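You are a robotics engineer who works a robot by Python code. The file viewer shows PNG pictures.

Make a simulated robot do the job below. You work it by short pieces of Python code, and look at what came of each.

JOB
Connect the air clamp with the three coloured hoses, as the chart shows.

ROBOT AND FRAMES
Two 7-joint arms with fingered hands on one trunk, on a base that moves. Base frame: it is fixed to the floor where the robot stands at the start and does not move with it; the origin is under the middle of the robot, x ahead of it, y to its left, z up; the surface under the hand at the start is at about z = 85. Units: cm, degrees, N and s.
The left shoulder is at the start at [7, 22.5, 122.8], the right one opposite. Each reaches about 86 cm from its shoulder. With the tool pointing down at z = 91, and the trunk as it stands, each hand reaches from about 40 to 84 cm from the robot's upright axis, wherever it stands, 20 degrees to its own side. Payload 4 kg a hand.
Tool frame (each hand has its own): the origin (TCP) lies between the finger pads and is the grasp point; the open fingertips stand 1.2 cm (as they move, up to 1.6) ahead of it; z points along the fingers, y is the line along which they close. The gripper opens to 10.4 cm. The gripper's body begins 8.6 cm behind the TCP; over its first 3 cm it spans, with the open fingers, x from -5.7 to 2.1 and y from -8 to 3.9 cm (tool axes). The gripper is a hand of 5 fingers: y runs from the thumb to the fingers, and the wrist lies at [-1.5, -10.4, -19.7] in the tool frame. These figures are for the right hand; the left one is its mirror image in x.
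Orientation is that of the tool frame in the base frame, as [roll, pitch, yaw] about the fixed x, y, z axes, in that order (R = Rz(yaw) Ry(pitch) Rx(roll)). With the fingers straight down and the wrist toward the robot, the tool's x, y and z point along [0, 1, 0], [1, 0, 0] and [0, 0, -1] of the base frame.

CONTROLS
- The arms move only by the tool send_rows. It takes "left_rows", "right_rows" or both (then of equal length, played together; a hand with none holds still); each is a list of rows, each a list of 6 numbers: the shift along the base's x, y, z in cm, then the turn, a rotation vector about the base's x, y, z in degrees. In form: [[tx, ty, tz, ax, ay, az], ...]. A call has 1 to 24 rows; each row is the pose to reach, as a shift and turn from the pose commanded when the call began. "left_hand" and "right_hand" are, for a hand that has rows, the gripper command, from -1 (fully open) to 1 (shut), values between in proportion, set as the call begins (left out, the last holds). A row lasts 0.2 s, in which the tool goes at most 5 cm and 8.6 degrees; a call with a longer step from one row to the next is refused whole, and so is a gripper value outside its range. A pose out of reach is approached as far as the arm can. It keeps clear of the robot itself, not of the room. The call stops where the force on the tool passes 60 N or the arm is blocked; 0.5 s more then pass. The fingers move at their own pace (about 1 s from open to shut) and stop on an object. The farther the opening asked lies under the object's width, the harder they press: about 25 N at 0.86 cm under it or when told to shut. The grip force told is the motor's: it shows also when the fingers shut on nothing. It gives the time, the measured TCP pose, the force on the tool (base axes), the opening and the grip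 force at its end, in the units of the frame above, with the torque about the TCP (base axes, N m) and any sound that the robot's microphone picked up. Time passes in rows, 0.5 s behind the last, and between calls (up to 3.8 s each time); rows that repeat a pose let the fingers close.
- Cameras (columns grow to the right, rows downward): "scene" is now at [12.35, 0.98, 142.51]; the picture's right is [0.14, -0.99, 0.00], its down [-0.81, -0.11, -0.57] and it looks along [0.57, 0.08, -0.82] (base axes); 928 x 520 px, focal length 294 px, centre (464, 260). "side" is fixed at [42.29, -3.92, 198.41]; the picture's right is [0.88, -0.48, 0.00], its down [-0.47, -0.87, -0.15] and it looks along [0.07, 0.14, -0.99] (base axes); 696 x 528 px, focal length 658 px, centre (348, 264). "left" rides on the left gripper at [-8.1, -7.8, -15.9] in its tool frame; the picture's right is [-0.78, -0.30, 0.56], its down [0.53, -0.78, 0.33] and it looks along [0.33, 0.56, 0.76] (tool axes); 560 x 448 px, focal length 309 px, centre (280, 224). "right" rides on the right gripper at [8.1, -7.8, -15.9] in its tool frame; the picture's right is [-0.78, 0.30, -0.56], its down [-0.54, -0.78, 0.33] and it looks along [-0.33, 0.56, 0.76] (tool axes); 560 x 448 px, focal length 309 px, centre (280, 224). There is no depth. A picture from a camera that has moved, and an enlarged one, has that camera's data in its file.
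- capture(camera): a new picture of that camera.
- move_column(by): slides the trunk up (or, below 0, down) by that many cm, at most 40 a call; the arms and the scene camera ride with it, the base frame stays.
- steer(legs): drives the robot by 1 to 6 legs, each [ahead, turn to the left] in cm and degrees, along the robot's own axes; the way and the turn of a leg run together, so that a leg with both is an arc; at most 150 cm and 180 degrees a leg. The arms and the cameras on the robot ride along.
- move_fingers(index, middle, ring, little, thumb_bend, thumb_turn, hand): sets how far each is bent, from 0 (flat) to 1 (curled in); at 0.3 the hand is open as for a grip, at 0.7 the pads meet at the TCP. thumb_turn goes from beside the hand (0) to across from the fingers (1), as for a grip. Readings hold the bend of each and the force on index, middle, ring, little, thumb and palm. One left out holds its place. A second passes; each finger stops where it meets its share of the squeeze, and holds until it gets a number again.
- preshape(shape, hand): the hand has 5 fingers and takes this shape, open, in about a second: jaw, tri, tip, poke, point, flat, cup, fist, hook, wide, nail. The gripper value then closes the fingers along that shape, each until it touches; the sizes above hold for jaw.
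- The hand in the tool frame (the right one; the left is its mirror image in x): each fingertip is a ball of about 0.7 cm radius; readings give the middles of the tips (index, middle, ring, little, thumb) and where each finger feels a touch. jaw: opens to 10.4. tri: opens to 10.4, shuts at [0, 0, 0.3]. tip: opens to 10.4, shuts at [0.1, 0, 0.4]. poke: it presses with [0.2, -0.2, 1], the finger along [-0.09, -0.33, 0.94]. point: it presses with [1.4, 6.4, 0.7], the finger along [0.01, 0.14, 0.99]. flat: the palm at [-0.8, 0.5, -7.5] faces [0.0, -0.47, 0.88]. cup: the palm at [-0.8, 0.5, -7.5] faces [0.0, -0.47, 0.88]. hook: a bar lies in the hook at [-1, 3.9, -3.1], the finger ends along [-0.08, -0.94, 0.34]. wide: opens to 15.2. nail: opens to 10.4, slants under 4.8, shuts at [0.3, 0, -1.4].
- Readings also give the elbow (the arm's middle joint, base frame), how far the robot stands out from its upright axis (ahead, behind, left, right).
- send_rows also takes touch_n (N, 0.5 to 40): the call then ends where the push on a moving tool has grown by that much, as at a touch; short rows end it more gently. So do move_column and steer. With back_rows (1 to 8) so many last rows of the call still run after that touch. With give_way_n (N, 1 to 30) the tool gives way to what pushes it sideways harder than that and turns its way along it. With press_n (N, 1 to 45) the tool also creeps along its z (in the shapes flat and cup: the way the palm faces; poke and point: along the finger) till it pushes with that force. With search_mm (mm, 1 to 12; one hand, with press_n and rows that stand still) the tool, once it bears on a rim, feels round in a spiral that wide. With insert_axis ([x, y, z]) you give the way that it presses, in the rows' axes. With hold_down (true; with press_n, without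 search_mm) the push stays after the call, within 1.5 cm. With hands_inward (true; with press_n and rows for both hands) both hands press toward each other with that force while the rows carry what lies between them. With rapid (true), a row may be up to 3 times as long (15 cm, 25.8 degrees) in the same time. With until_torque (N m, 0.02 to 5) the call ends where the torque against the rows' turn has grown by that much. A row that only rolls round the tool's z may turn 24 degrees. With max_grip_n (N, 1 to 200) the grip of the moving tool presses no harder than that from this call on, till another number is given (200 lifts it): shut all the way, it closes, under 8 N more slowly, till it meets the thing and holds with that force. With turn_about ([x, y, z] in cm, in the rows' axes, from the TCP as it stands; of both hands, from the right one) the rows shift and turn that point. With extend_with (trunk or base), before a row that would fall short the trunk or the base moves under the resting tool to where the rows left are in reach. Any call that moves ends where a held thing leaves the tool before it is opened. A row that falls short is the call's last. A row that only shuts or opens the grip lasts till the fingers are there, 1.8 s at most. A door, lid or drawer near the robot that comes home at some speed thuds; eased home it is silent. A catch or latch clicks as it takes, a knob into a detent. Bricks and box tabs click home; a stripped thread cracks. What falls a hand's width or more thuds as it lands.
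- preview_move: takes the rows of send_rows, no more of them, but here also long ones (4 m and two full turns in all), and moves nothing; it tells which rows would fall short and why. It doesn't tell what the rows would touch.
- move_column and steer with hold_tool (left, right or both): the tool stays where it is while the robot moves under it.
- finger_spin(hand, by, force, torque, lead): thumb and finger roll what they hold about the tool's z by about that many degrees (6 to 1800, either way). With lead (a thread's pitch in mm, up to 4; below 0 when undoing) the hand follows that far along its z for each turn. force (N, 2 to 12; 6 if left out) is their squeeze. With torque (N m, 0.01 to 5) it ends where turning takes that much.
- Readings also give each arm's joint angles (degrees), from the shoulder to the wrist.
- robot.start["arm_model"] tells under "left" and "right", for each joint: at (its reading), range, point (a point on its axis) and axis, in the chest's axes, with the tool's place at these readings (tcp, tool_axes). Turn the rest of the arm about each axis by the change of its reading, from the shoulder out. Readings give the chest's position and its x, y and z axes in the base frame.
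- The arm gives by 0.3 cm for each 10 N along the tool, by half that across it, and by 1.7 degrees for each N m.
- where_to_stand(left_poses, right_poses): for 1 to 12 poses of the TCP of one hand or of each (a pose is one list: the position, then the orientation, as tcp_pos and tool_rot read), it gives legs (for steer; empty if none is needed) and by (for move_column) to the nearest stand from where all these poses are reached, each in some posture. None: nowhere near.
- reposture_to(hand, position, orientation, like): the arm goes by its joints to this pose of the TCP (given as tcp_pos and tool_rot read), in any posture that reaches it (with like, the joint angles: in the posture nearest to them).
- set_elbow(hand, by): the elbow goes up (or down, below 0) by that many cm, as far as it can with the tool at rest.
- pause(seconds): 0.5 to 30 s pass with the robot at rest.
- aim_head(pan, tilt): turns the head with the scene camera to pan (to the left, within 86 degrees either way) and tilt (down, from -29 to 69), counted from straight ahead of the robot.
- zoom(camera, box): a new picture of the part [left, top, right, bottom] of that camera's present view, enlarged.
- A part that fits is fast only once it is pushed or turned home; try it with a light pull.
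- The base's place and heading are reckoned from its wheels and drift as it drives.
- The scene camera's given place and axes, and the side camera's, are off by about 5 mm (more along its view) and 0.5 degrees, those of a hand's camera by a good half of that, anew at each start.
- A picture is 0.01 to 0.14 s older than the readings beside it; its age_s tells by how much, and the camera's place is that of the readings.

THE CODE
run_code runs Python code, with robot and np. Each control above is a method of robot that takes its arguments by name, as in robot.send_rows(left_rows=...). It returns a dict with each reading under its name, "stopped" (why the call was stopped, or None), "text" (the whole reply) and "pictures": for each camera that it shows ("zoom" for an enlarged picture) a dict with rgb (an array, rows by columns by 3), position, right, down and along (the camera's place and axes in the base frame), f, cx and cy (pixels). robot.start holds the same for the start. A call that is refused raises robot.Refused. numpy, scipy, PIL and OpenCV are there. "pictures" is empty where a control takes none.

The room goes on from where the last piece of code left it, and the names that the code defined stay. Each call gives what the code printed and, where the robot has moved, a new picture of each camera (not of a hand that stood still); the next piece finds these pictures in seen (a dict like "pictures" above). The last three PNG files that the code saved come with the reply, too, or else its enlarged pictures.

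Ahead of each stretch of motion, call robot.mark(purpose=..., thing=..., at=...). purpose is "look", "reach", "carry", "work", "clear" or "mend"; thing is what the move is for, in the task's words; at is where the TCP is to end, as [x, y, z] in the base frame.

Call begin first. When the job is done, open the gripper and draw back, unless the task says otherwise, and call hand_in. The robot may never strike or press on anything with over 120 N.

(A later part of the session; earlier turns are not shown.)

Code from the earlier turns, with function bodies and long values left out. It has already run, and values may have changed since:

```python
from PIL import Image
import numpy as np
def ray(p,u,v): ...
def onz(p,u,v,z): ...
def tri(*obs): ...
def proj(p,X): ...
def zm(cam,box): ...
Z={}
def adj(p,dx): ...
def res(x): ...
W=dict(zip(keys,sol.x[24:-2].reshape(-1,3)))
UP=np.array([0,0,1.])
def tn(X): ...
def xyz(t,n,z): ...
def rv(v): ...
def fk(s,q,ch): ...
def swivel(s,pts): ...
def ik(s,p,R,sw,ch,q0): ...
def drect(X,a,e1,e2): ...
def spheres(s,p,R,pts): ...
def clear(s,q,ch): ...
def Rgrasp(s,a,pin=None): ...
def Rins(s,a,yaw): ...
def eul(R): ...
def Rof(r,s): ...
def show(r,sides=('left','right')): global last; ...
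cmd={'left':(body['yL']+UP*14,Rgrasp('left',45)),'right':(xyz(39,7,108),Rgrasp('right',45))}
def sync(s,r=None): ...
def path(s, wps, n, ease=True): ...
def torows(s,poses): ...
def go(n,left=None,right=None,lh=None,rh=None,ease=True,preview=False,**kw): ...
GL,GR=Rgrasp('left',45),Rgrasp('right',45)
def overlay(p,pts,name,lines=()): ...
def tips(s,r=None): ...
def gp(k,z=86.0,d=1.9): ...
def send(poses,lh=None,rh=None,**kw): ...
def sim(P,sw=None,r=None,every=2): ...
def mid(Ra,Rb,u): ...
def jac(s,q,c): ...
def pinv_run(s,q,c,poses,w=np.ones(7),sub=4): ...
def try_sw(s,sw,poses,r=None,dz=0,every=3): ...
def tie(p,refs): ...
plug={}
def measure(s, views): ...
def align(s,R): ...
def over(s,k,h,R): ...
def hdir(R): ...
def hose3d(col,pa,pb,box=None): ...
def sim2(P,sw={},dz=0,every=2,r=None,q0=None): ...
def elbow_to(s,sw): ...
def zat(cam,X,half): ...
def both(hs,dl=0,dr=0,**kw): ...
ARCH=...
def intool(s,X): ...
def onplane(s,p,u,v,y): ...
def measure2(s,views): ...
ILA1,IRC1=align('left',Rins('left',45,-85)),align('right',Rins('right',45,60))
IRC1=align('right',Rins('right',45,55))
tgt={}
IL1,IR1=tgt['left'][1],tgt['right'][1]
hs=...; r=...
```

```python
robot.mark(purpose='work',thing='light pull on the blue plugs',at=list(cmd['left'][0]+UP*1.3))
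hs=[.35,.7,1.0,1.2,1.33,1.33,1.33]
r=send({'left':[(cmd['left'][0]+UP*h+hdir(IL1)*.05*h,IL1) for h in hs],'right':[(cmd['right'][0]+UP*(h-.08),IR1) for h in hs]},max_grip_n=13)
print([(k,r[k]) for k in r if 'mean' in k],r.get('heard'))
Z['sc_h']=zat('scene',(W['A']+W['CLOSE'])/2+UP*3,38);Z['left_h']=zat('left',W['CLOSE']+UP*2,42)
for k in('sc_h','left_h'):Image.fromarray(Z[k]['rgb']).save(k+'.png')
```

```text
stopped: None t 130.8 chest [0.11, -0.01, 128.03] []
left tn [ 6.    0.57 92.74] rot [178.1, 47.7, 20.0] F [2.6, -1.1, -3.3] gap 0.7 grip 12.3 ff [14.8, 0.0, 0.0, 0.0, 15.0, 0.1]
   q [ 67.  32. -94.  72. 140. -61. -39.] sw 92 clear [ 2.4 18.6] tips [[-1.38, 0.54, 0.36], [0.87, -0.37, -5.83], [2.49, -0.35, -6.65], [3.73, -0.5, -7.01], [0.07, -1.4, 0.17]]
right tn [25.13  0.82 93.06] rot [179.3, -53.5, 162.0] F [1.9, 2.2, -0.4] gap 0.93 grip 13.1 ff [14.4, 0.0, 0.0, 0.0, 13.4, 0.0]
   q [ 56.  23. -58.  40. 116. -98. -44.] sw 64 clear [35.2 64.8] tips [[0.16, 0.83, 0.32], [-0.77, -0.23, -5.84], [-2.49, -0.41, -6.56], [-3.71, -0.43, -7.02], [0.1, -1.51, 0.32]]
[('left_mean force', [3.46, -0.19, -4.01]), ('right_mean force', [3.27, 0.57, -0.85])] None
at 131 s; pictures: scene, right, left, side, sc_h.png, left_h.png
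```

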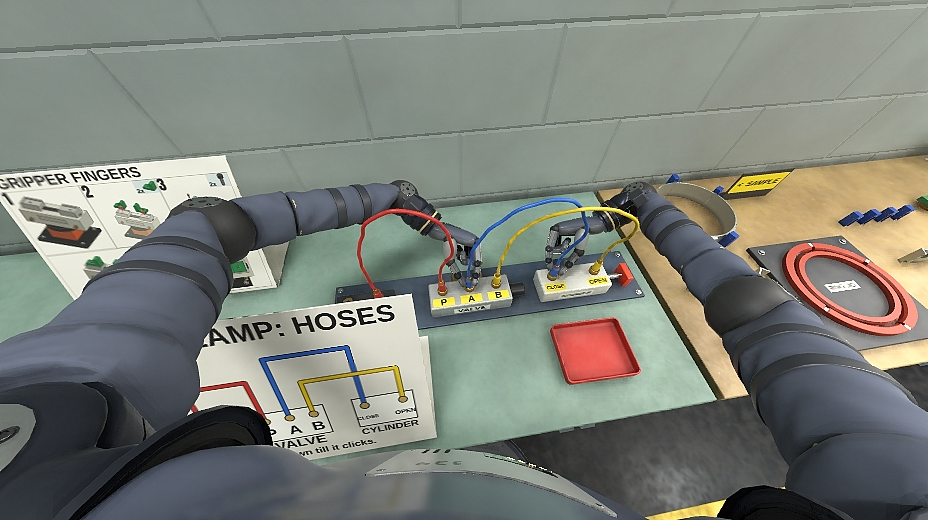

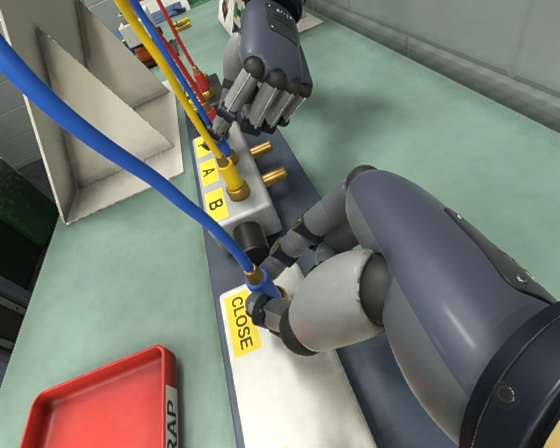

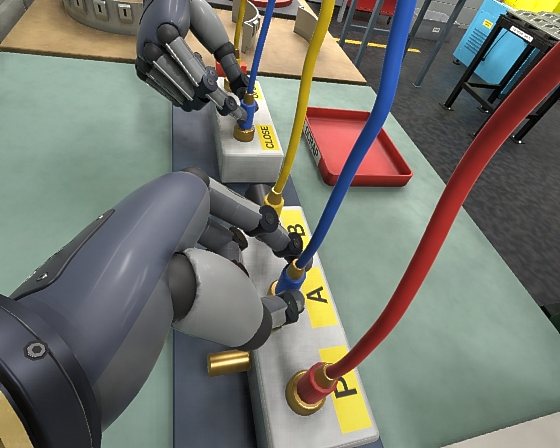

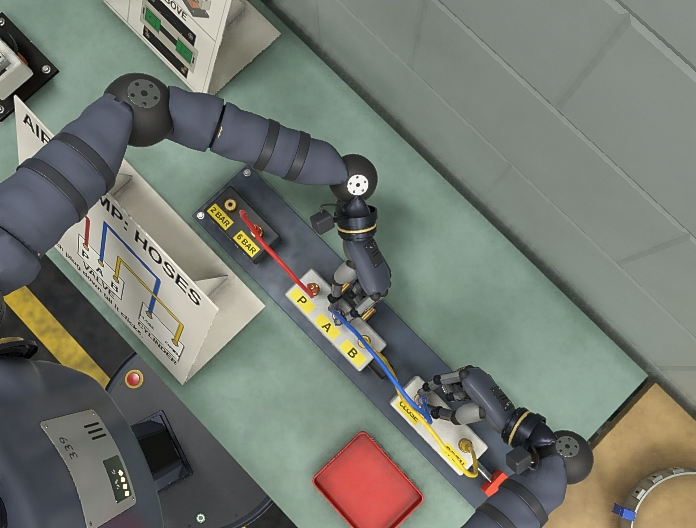

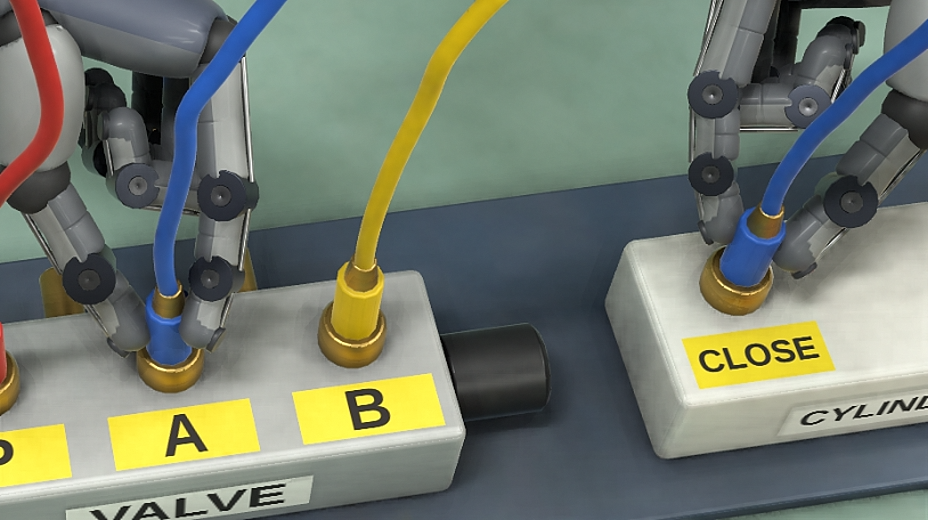

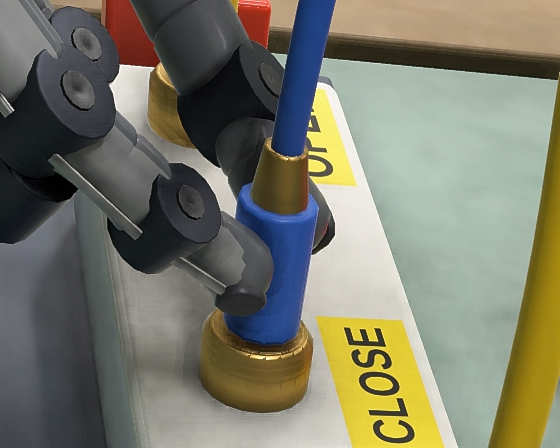

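```python
pR,RR=cmd['right']
r=send({'right':[(pR+UP*h,RR) for h in (.15,.27,.27,.27)]});print(r.get('right_mean force'),r.get('heard'))
Z['left_h']=zat('left',W['CLOSE']+UP*2,42);Image.fromarray(Z['left_h']['rgb']).save('left_h.png')
if r['right_mean force'][2]<-2 and not r['stopped']:
    robot.mark(purpose='clear',thing='blue plugs',at=list(cmd['right'][0]-hdir(RR)*3+UP*3))
    pL,RL=cmd['left'];pR,RR=cmd['right']
    ks=[(0,-.15),(0,-.15),(0,-.15),(.3,.1),(1.1,.8),(2.1,2),(3,3.5)]
    r=send({'left':[(pL-hdir(RL)*a*1.5+UP*b*1.2,RL) for a,b in ks],'right':[(pR-hdir(RR)*a*.8+UP*b,RR) for a,b in ks]},lh=0.28,rh=0.3,max_grip_n=200)
```

```text
stopped: None t 132.1 chest [0.02, -0.14, 128.11] []
right tn [25.33  0.76 93.02] rot [178.9, -53.3, 162.0] F [5.1, 0.0, -5.1] gap 0.89 grip 13.3 ff [13.7, 0.0, 0.1, 0.0, 11.4, 0.0]
   q [ 56.  23. -58.  40. 116. -97. -44.] sw 64 clear [35.4 64.9] tips [[0.15, 0.96, 0.44], [-0.77, -0.23, -5.84], [-2.49, -0.41, -6.56], [-3.71, -0.43, -7.02], [0.29, -1.43, 0.22]]
[5.27, 0.41, -4.48] None
stopped: None t 134.0 chest [0.04, -0.11, 128.14] []
left tn [ 5.68  5.   97.21] rot [177.8, 47.8, 19.7] F [-0.5, 0.0, -1.3] gap 3.74 grip 0.1 ff [0.0, 0.0, 0.0, 0.0, 0.0, 0.0]
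   q [ 71.  30. -91.  64. 141. -70. -38.] sw 91 clear [ 3.9 19. ] tips [[0.02, 2.58, 0.38], [0.81, -0.29, -4.69], [2.46, -0.74, -5.48], [3.65, -0.84, -6.33], [0.03, -2.71, 0.26]]
right tn [26.64  2.67 96.7 ] rot [179.1, -53.5, 162.2] F [0.7, -0.2, -0.6] gap 3.82 grip 0.0 ff [0.1, 0.0, 0.1, 0.0, 0.1, 0.1]
   q [  62.   21.  -59.   34.  118. -101.  -44.] sw 64 clear [35.1 66.3] tips [[0.02, 2.62, 0.38], [-0.89, -0.39, -4.78], [-2.53, -0.75, -5.48], [-3.7, -0.79, -6.22], [-0.03, -2.53, 0.29]]
at 134 s; pictures: scene, right, left, side, left_h.png
```

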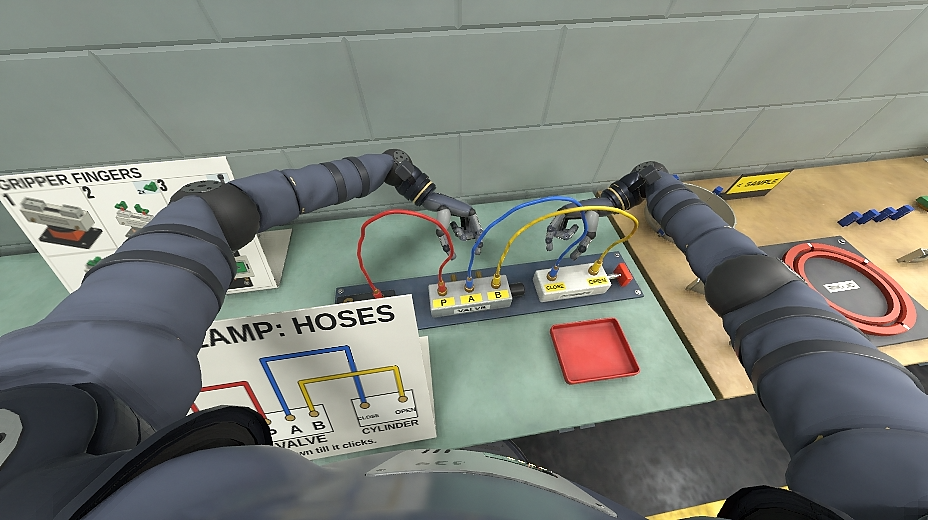

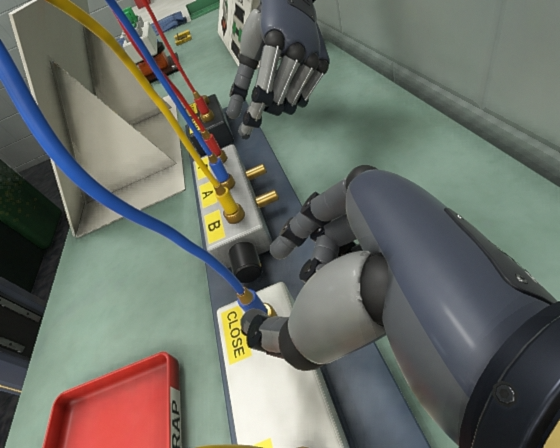

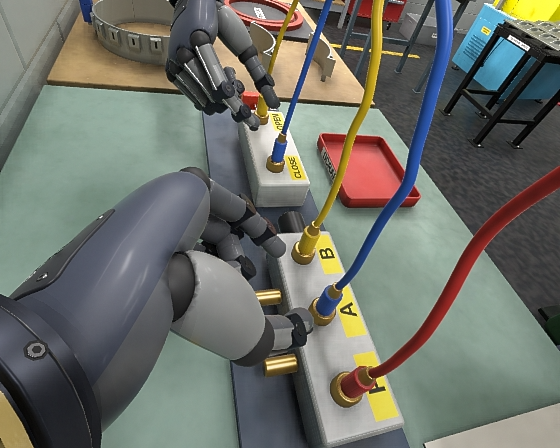

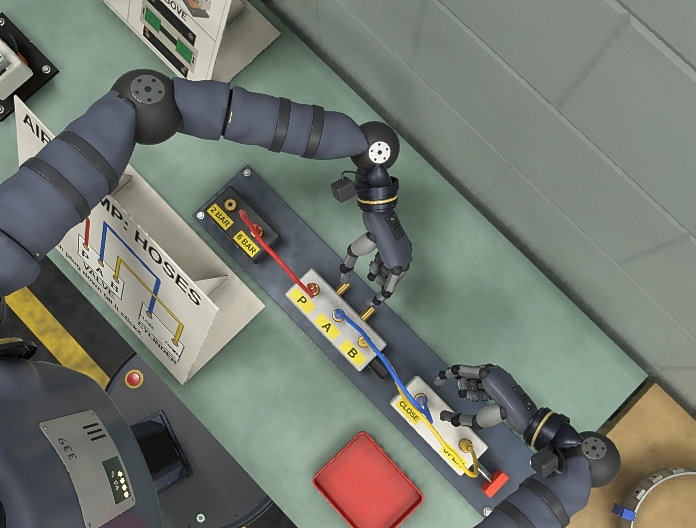

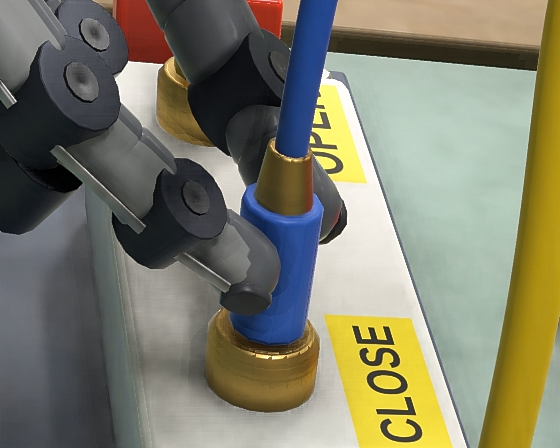

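```python
Z['f1']=zat('scene',(W['6']+W['OPEN'])/2+UP*2,82);Z['f2']=zm('right',[165,80,285,240]);Z['f3']=zm('left',[220,80,330,190])
for k in('f1','f2','f3'):Image.fromarray(Z[k]['rgb']).save(k+'.png')
ARCH=[ARCH[0],np.array([xyz(*p) for p in[(6,0,96),(5.6,0,102),(6,0,108),(9,0,114),(15,-1,117),(21,-1,115),(26,-1,110),(26.5,0,104),(25,0,98),(12.3,0,100),(14,-1,107.5),(19,-2,113.5),(24,-3,115),(30,-3,113.5),(33.6,-2,108),(34,-1,103),(34.8,0,96)]])]
RL,RR=cmd['left'][1],cmd['right'][1]
FL,FR=mid(RL,GL,.5),mid(RR,GR,.55)
wl=[(xyz(2,10,103),mid(RL,FL,.35)),(xyz(-8,16,114),FL)];wr=[(xyz(29.5,7.5,102),mid(RR,FR,.4)),(xyz(41,13,113),FR)]
P=go(14,left=wl,right=wr,preview=True);q=sim2(P,every=2)
```

```text
every row is in reach
left fingertips at the last pose, as now bent (base frame): [[58.2, 21.0, 112.8], [57.5, 22.4, 118.5], [58.2, 24.0, 119.3], [58.9, 25.0, 120.1], [53.7, 23.3, 114.5]]
right fingertips at the last pose, as now bent (base frame): [[68.6, -24.2, 111.9], [67.8, -26.0, 117.7], [68.7, -27.3, 118.4], [69.6, -28.2, 119.2], [64.8, -27.5, 113.2]]
 0 |l [ 5.  6. 98.] q[ 73.  32. -92.  67. 140. -68. -35.] sw92 e0.0 c[ 5. 19.] arch[8. 8.] n24 |r [27.  3. 97.] q[ 62.  23. -59.  38. 117. -99. -41.] sw64 e0.0 c[35. 66.] arch[25.  5.] n14 hh 15
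 2 |l [  4.   8. 100.] q[ 78.  35. -94.  72. 136. -65. -28.] sw94 e0.0 c[ 7. 18.] arch[ 9. 10.] n24 |r [28.  5. 99.] q[ 64.  26. -60.  45. 114. -94. -36.] sw65 e0.0 c[36. 67.] arch[26.  6.] n14 hh 18
 4 |l [  2.  10. 103.] q[ 85.  39. -98.  77. 130. -62. -19.] sw96 e0.0 c[ 9. 19.] arch[10. 12.] n23 |r [ 29.   7. 101.] q[ 67.  29. -61.  51. 109. -89. -31.] sw66 e0.0 c[37. 69.] arch[28.  9.] n16 hh 21
 6 |l [ -0.  12. 106.] q[  93.   42. -101.   82.  123.  -61.   -8.] sw99 e0.0 c[11. 20.] arch[11. 14.] n22 |r [ 31.   9. 104.] q[ 71.  31. -63.  57. 103. -85. -25.] sw68 e0.0 c[37. 70.] arch[30. 10.] n17 hh 25
 8 |l [ -2.  13. 108.] q[ 101.   44. -105.   86.  116.  -62.    1.] sw101 e0.0 c[13. 22.] arch[12. 17.] n22 |r [ 33.  10. 106.] q[ 76.  33. -65.  60.  97. -83. -21.] sw69 e0.0 c[38. 73.] arch[33. 13.] n18 hh 31
10 |l [ -5.  15. 111.] q[ 107.   45. -108.   89.  109.  -64.    9.] sw102 e0.0 c[14. 24.] arch[14. 20.] n23 |r [ 37.  12. 109.] q[ 81.  35. -66.  62.  91. -82. -19.] sw70 e0.0 c[38. 75.] arch[34. 15.] n19 hh 32
12 |l [ -7.  16. 113.] q[ 112.   46. -110.   91.  104.  -67.   15.] sw103 e0.0 c[15. 25.] arch[15. 21.] n23 |r [ 40.  13. 112.] q[ 84.  36. -68.  62.  86. -82. -18.] sw71 e0.0 c[38. 76.] arch[35. 17.] n20 hh 33
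13 |l [ -8.  16. 114.] q[ 114.   47. -111.   92.  102.  -68.   17.] sw103 e0.0 c[16. 26.] arch[15. 22.] n24 |r [ 41.  13. 113.] q[ 86.  36. -68.  62.  84. -82. -17.] sw71 e0.0 c[38. 76.] arch[36. 17.] n20 hh 33
at 134 s; pictures: scene, side, f1.png, f2.png, f3.png
```

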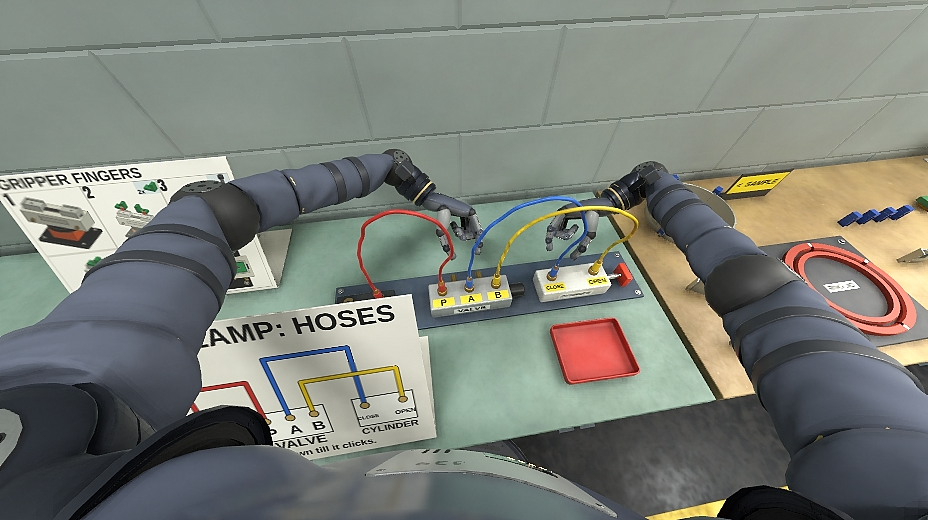

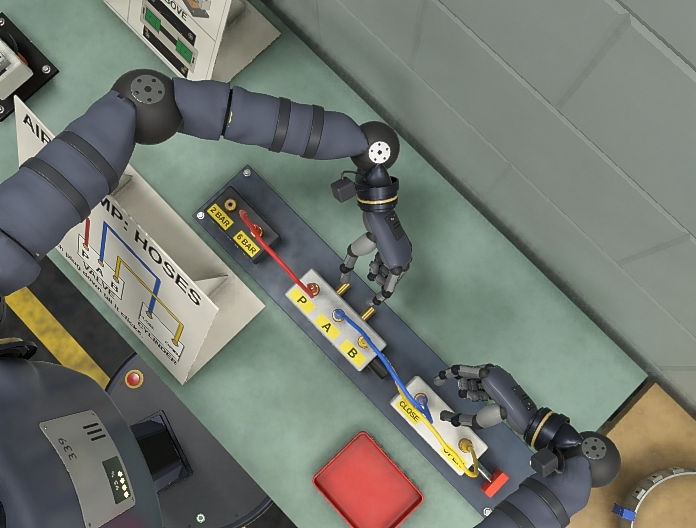

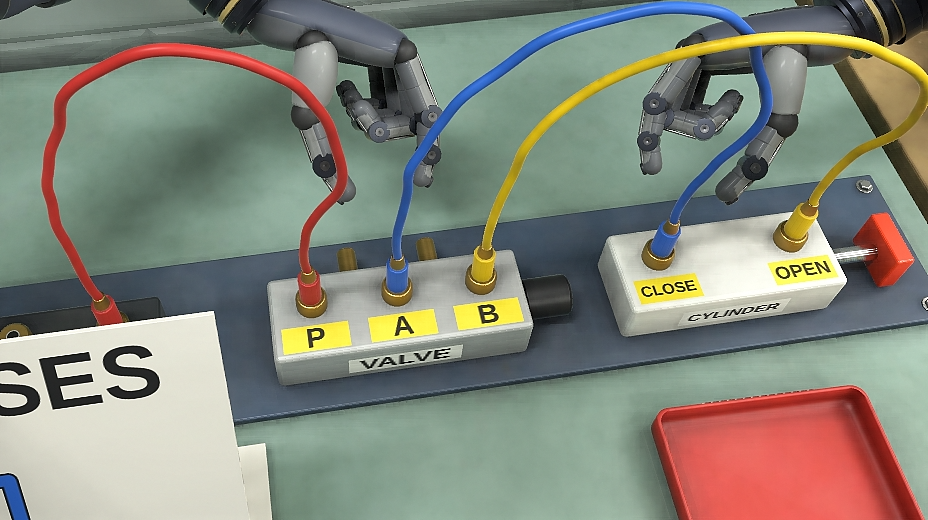

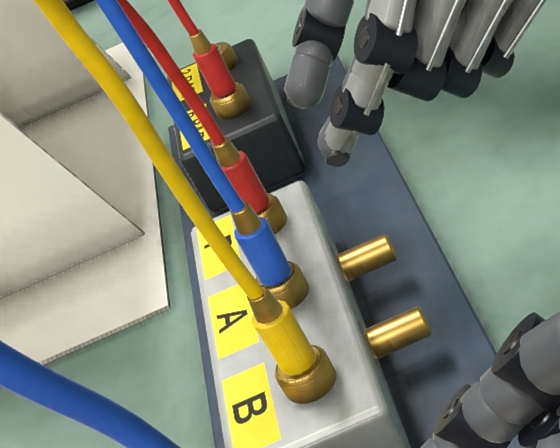

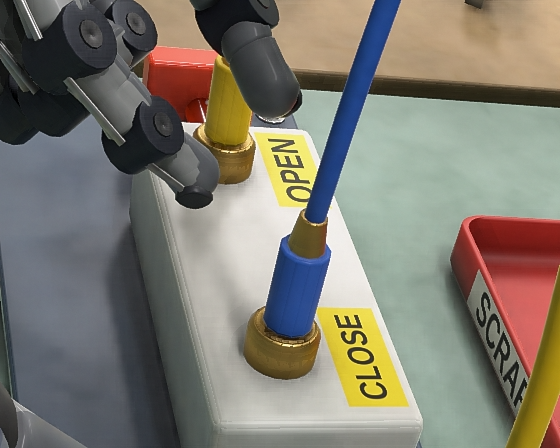

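```python
robot.mark(purpose='clear',thing='connected hoses',at=list(xyz(41,13,113)))
r=send({s:P[s][:7] for s in P})
if not r['stopped']:
    r=send({s:P[s][7:] for s in P},lh=-1,rh=-1)
Z['f1']=zat('scene',(W['6']+W['OPEN'])/2+UP*6,82);Z['f2']=zm('side',[0,80,300,390]);Z['f3']=zat('right',W['OPEN']+UP*2,60)
for k in('f1','f2','f3'):Image.fromarray(Z[k]['rgb']).save(k+'.png')
```

```text
stopped: None t 135.9 chest [-0.04, -0.01, 128.28] []
left tn [ -0.08  11.78 105.53] rot [-166.5, 26.3, 46.0] F [0.4, -0.1, -0.1] gap 3.78 grip 0.1 ff [0.0, 0.1, 0.0, 0.1, 0.0, 0.0]
   q [  93.   42. -102.   82.  124.  -60.   -9.] sw 99 clear [11.4 19.8] tips [[0.02, 2.58, 0.38], [0.81, -0.29, -4.69], [2.46, -0.74, -5.48], [3.59, -0.81, -6.04], [0.03, -2.71, 0.26]]
right tn [ 30.57   8.67 103.35] rot [-168.9, -27.3, 142.6] F [-0.4, -0.5, 0.3] gap 3.82 grip 0.1 ff [0.1, 0.0, 0.0, 0.0, 0.0, 0.0]
   q [ 72.  31. -64.  57. 103. -85. -26.] sw 68 clear [37.5 70.2] tips [[0.02, 2.62, 0.38], [-0.89, -0.39, -4.78], [-2.53, -0.75, -5.48], [-3.7, -0.79, -6.22], [-0.03, -2.53, 0.29]]
stopped: None t 137.8 chest [0.1, -0.03, 128.04] []
left tn [ -8.13  16.17 113.96] rot [-161.9, 1.4, 63.5] F [-0.2, -0.8, -0.9] gap 9.09 grip 0.0 ff [0.0, 0.0, 0.0, 0.0, 0.0, 0.0]
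   q [ 115.   46. -112.   92.  103.  -67.   17.] sw 105 clear [15.8 26. ] tips [[-0.05, 5.81, 0.2], [0.81, -0.29, -4.69], [2.46, -0.74, -5.48], [3.59, -0.81, -6.04], [-0.03, -5.99, 0.14]]
right tn [ 41.04  13.23 112.98] rot [-167.4, 0.6, 131.0] F [0.6, 0.4, 0.3] gap 9.89 grip 0.0 ff [0.0, 0.1, 0.1, 0.0, 0.0, 0.0]
   q [ 86.  36. -69.  61.  85. -81. -18.] sw 72 clear [38.1 76.4] tips [[-0.04, 5.8, 0.15], [-0.91, -0.36, -4.67], [-2.53, -0.75, -5.48], [-3.7, -0.79, -6.22], [-0.04, -6.0, 0.16]]
at 138 s; pictures: scene, right, left, side, f1.png, f2.png, f3.png
```

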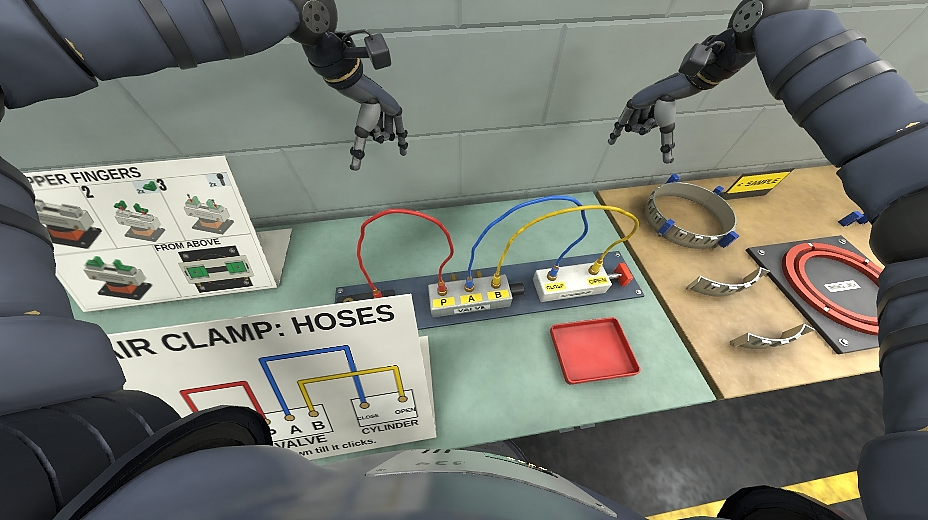

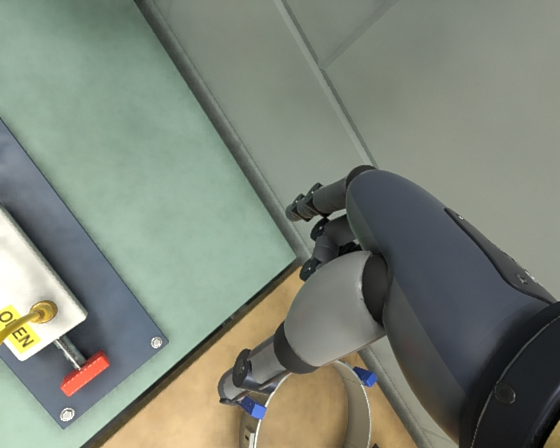

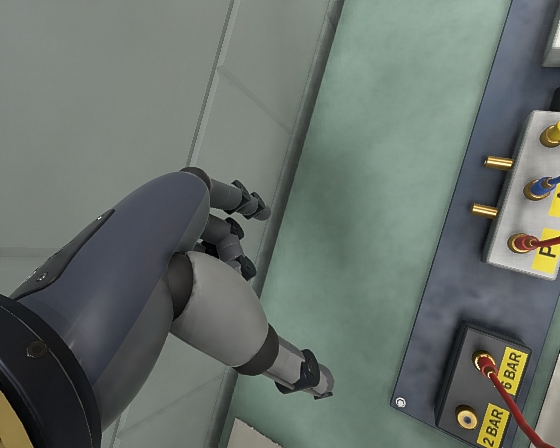

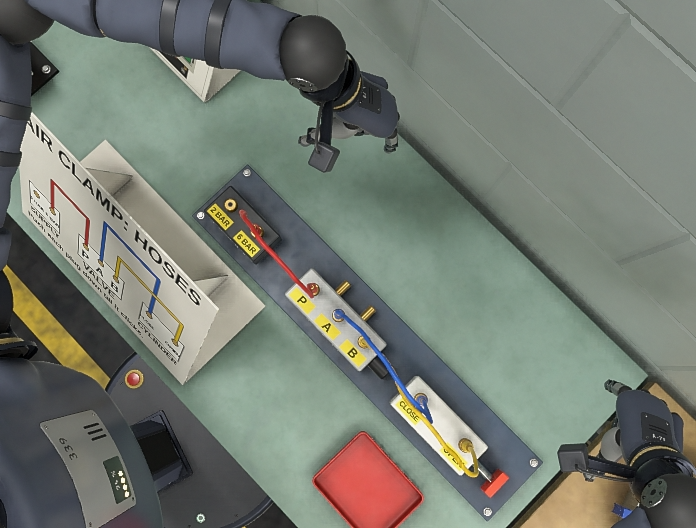

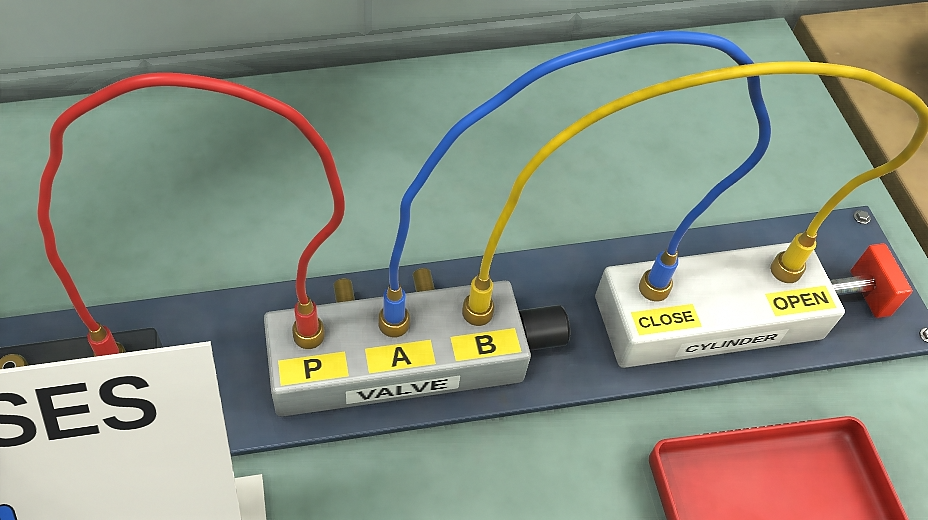

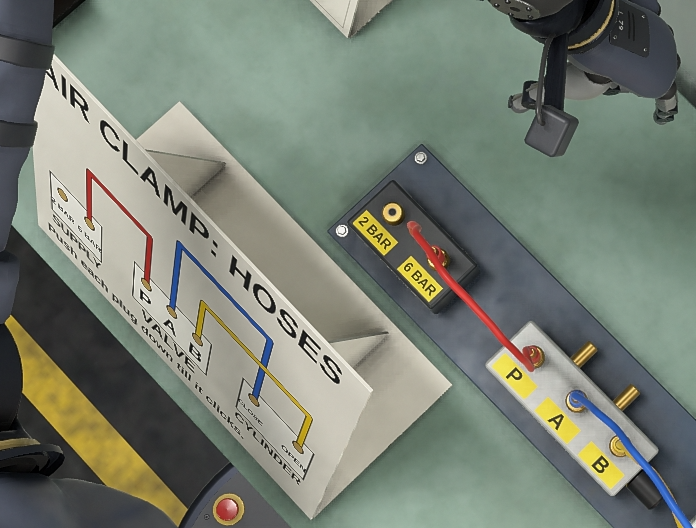

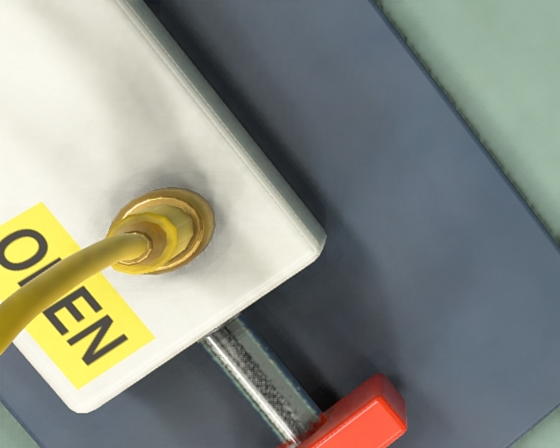

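Request:
hand_in()

```text
Handed in.
```

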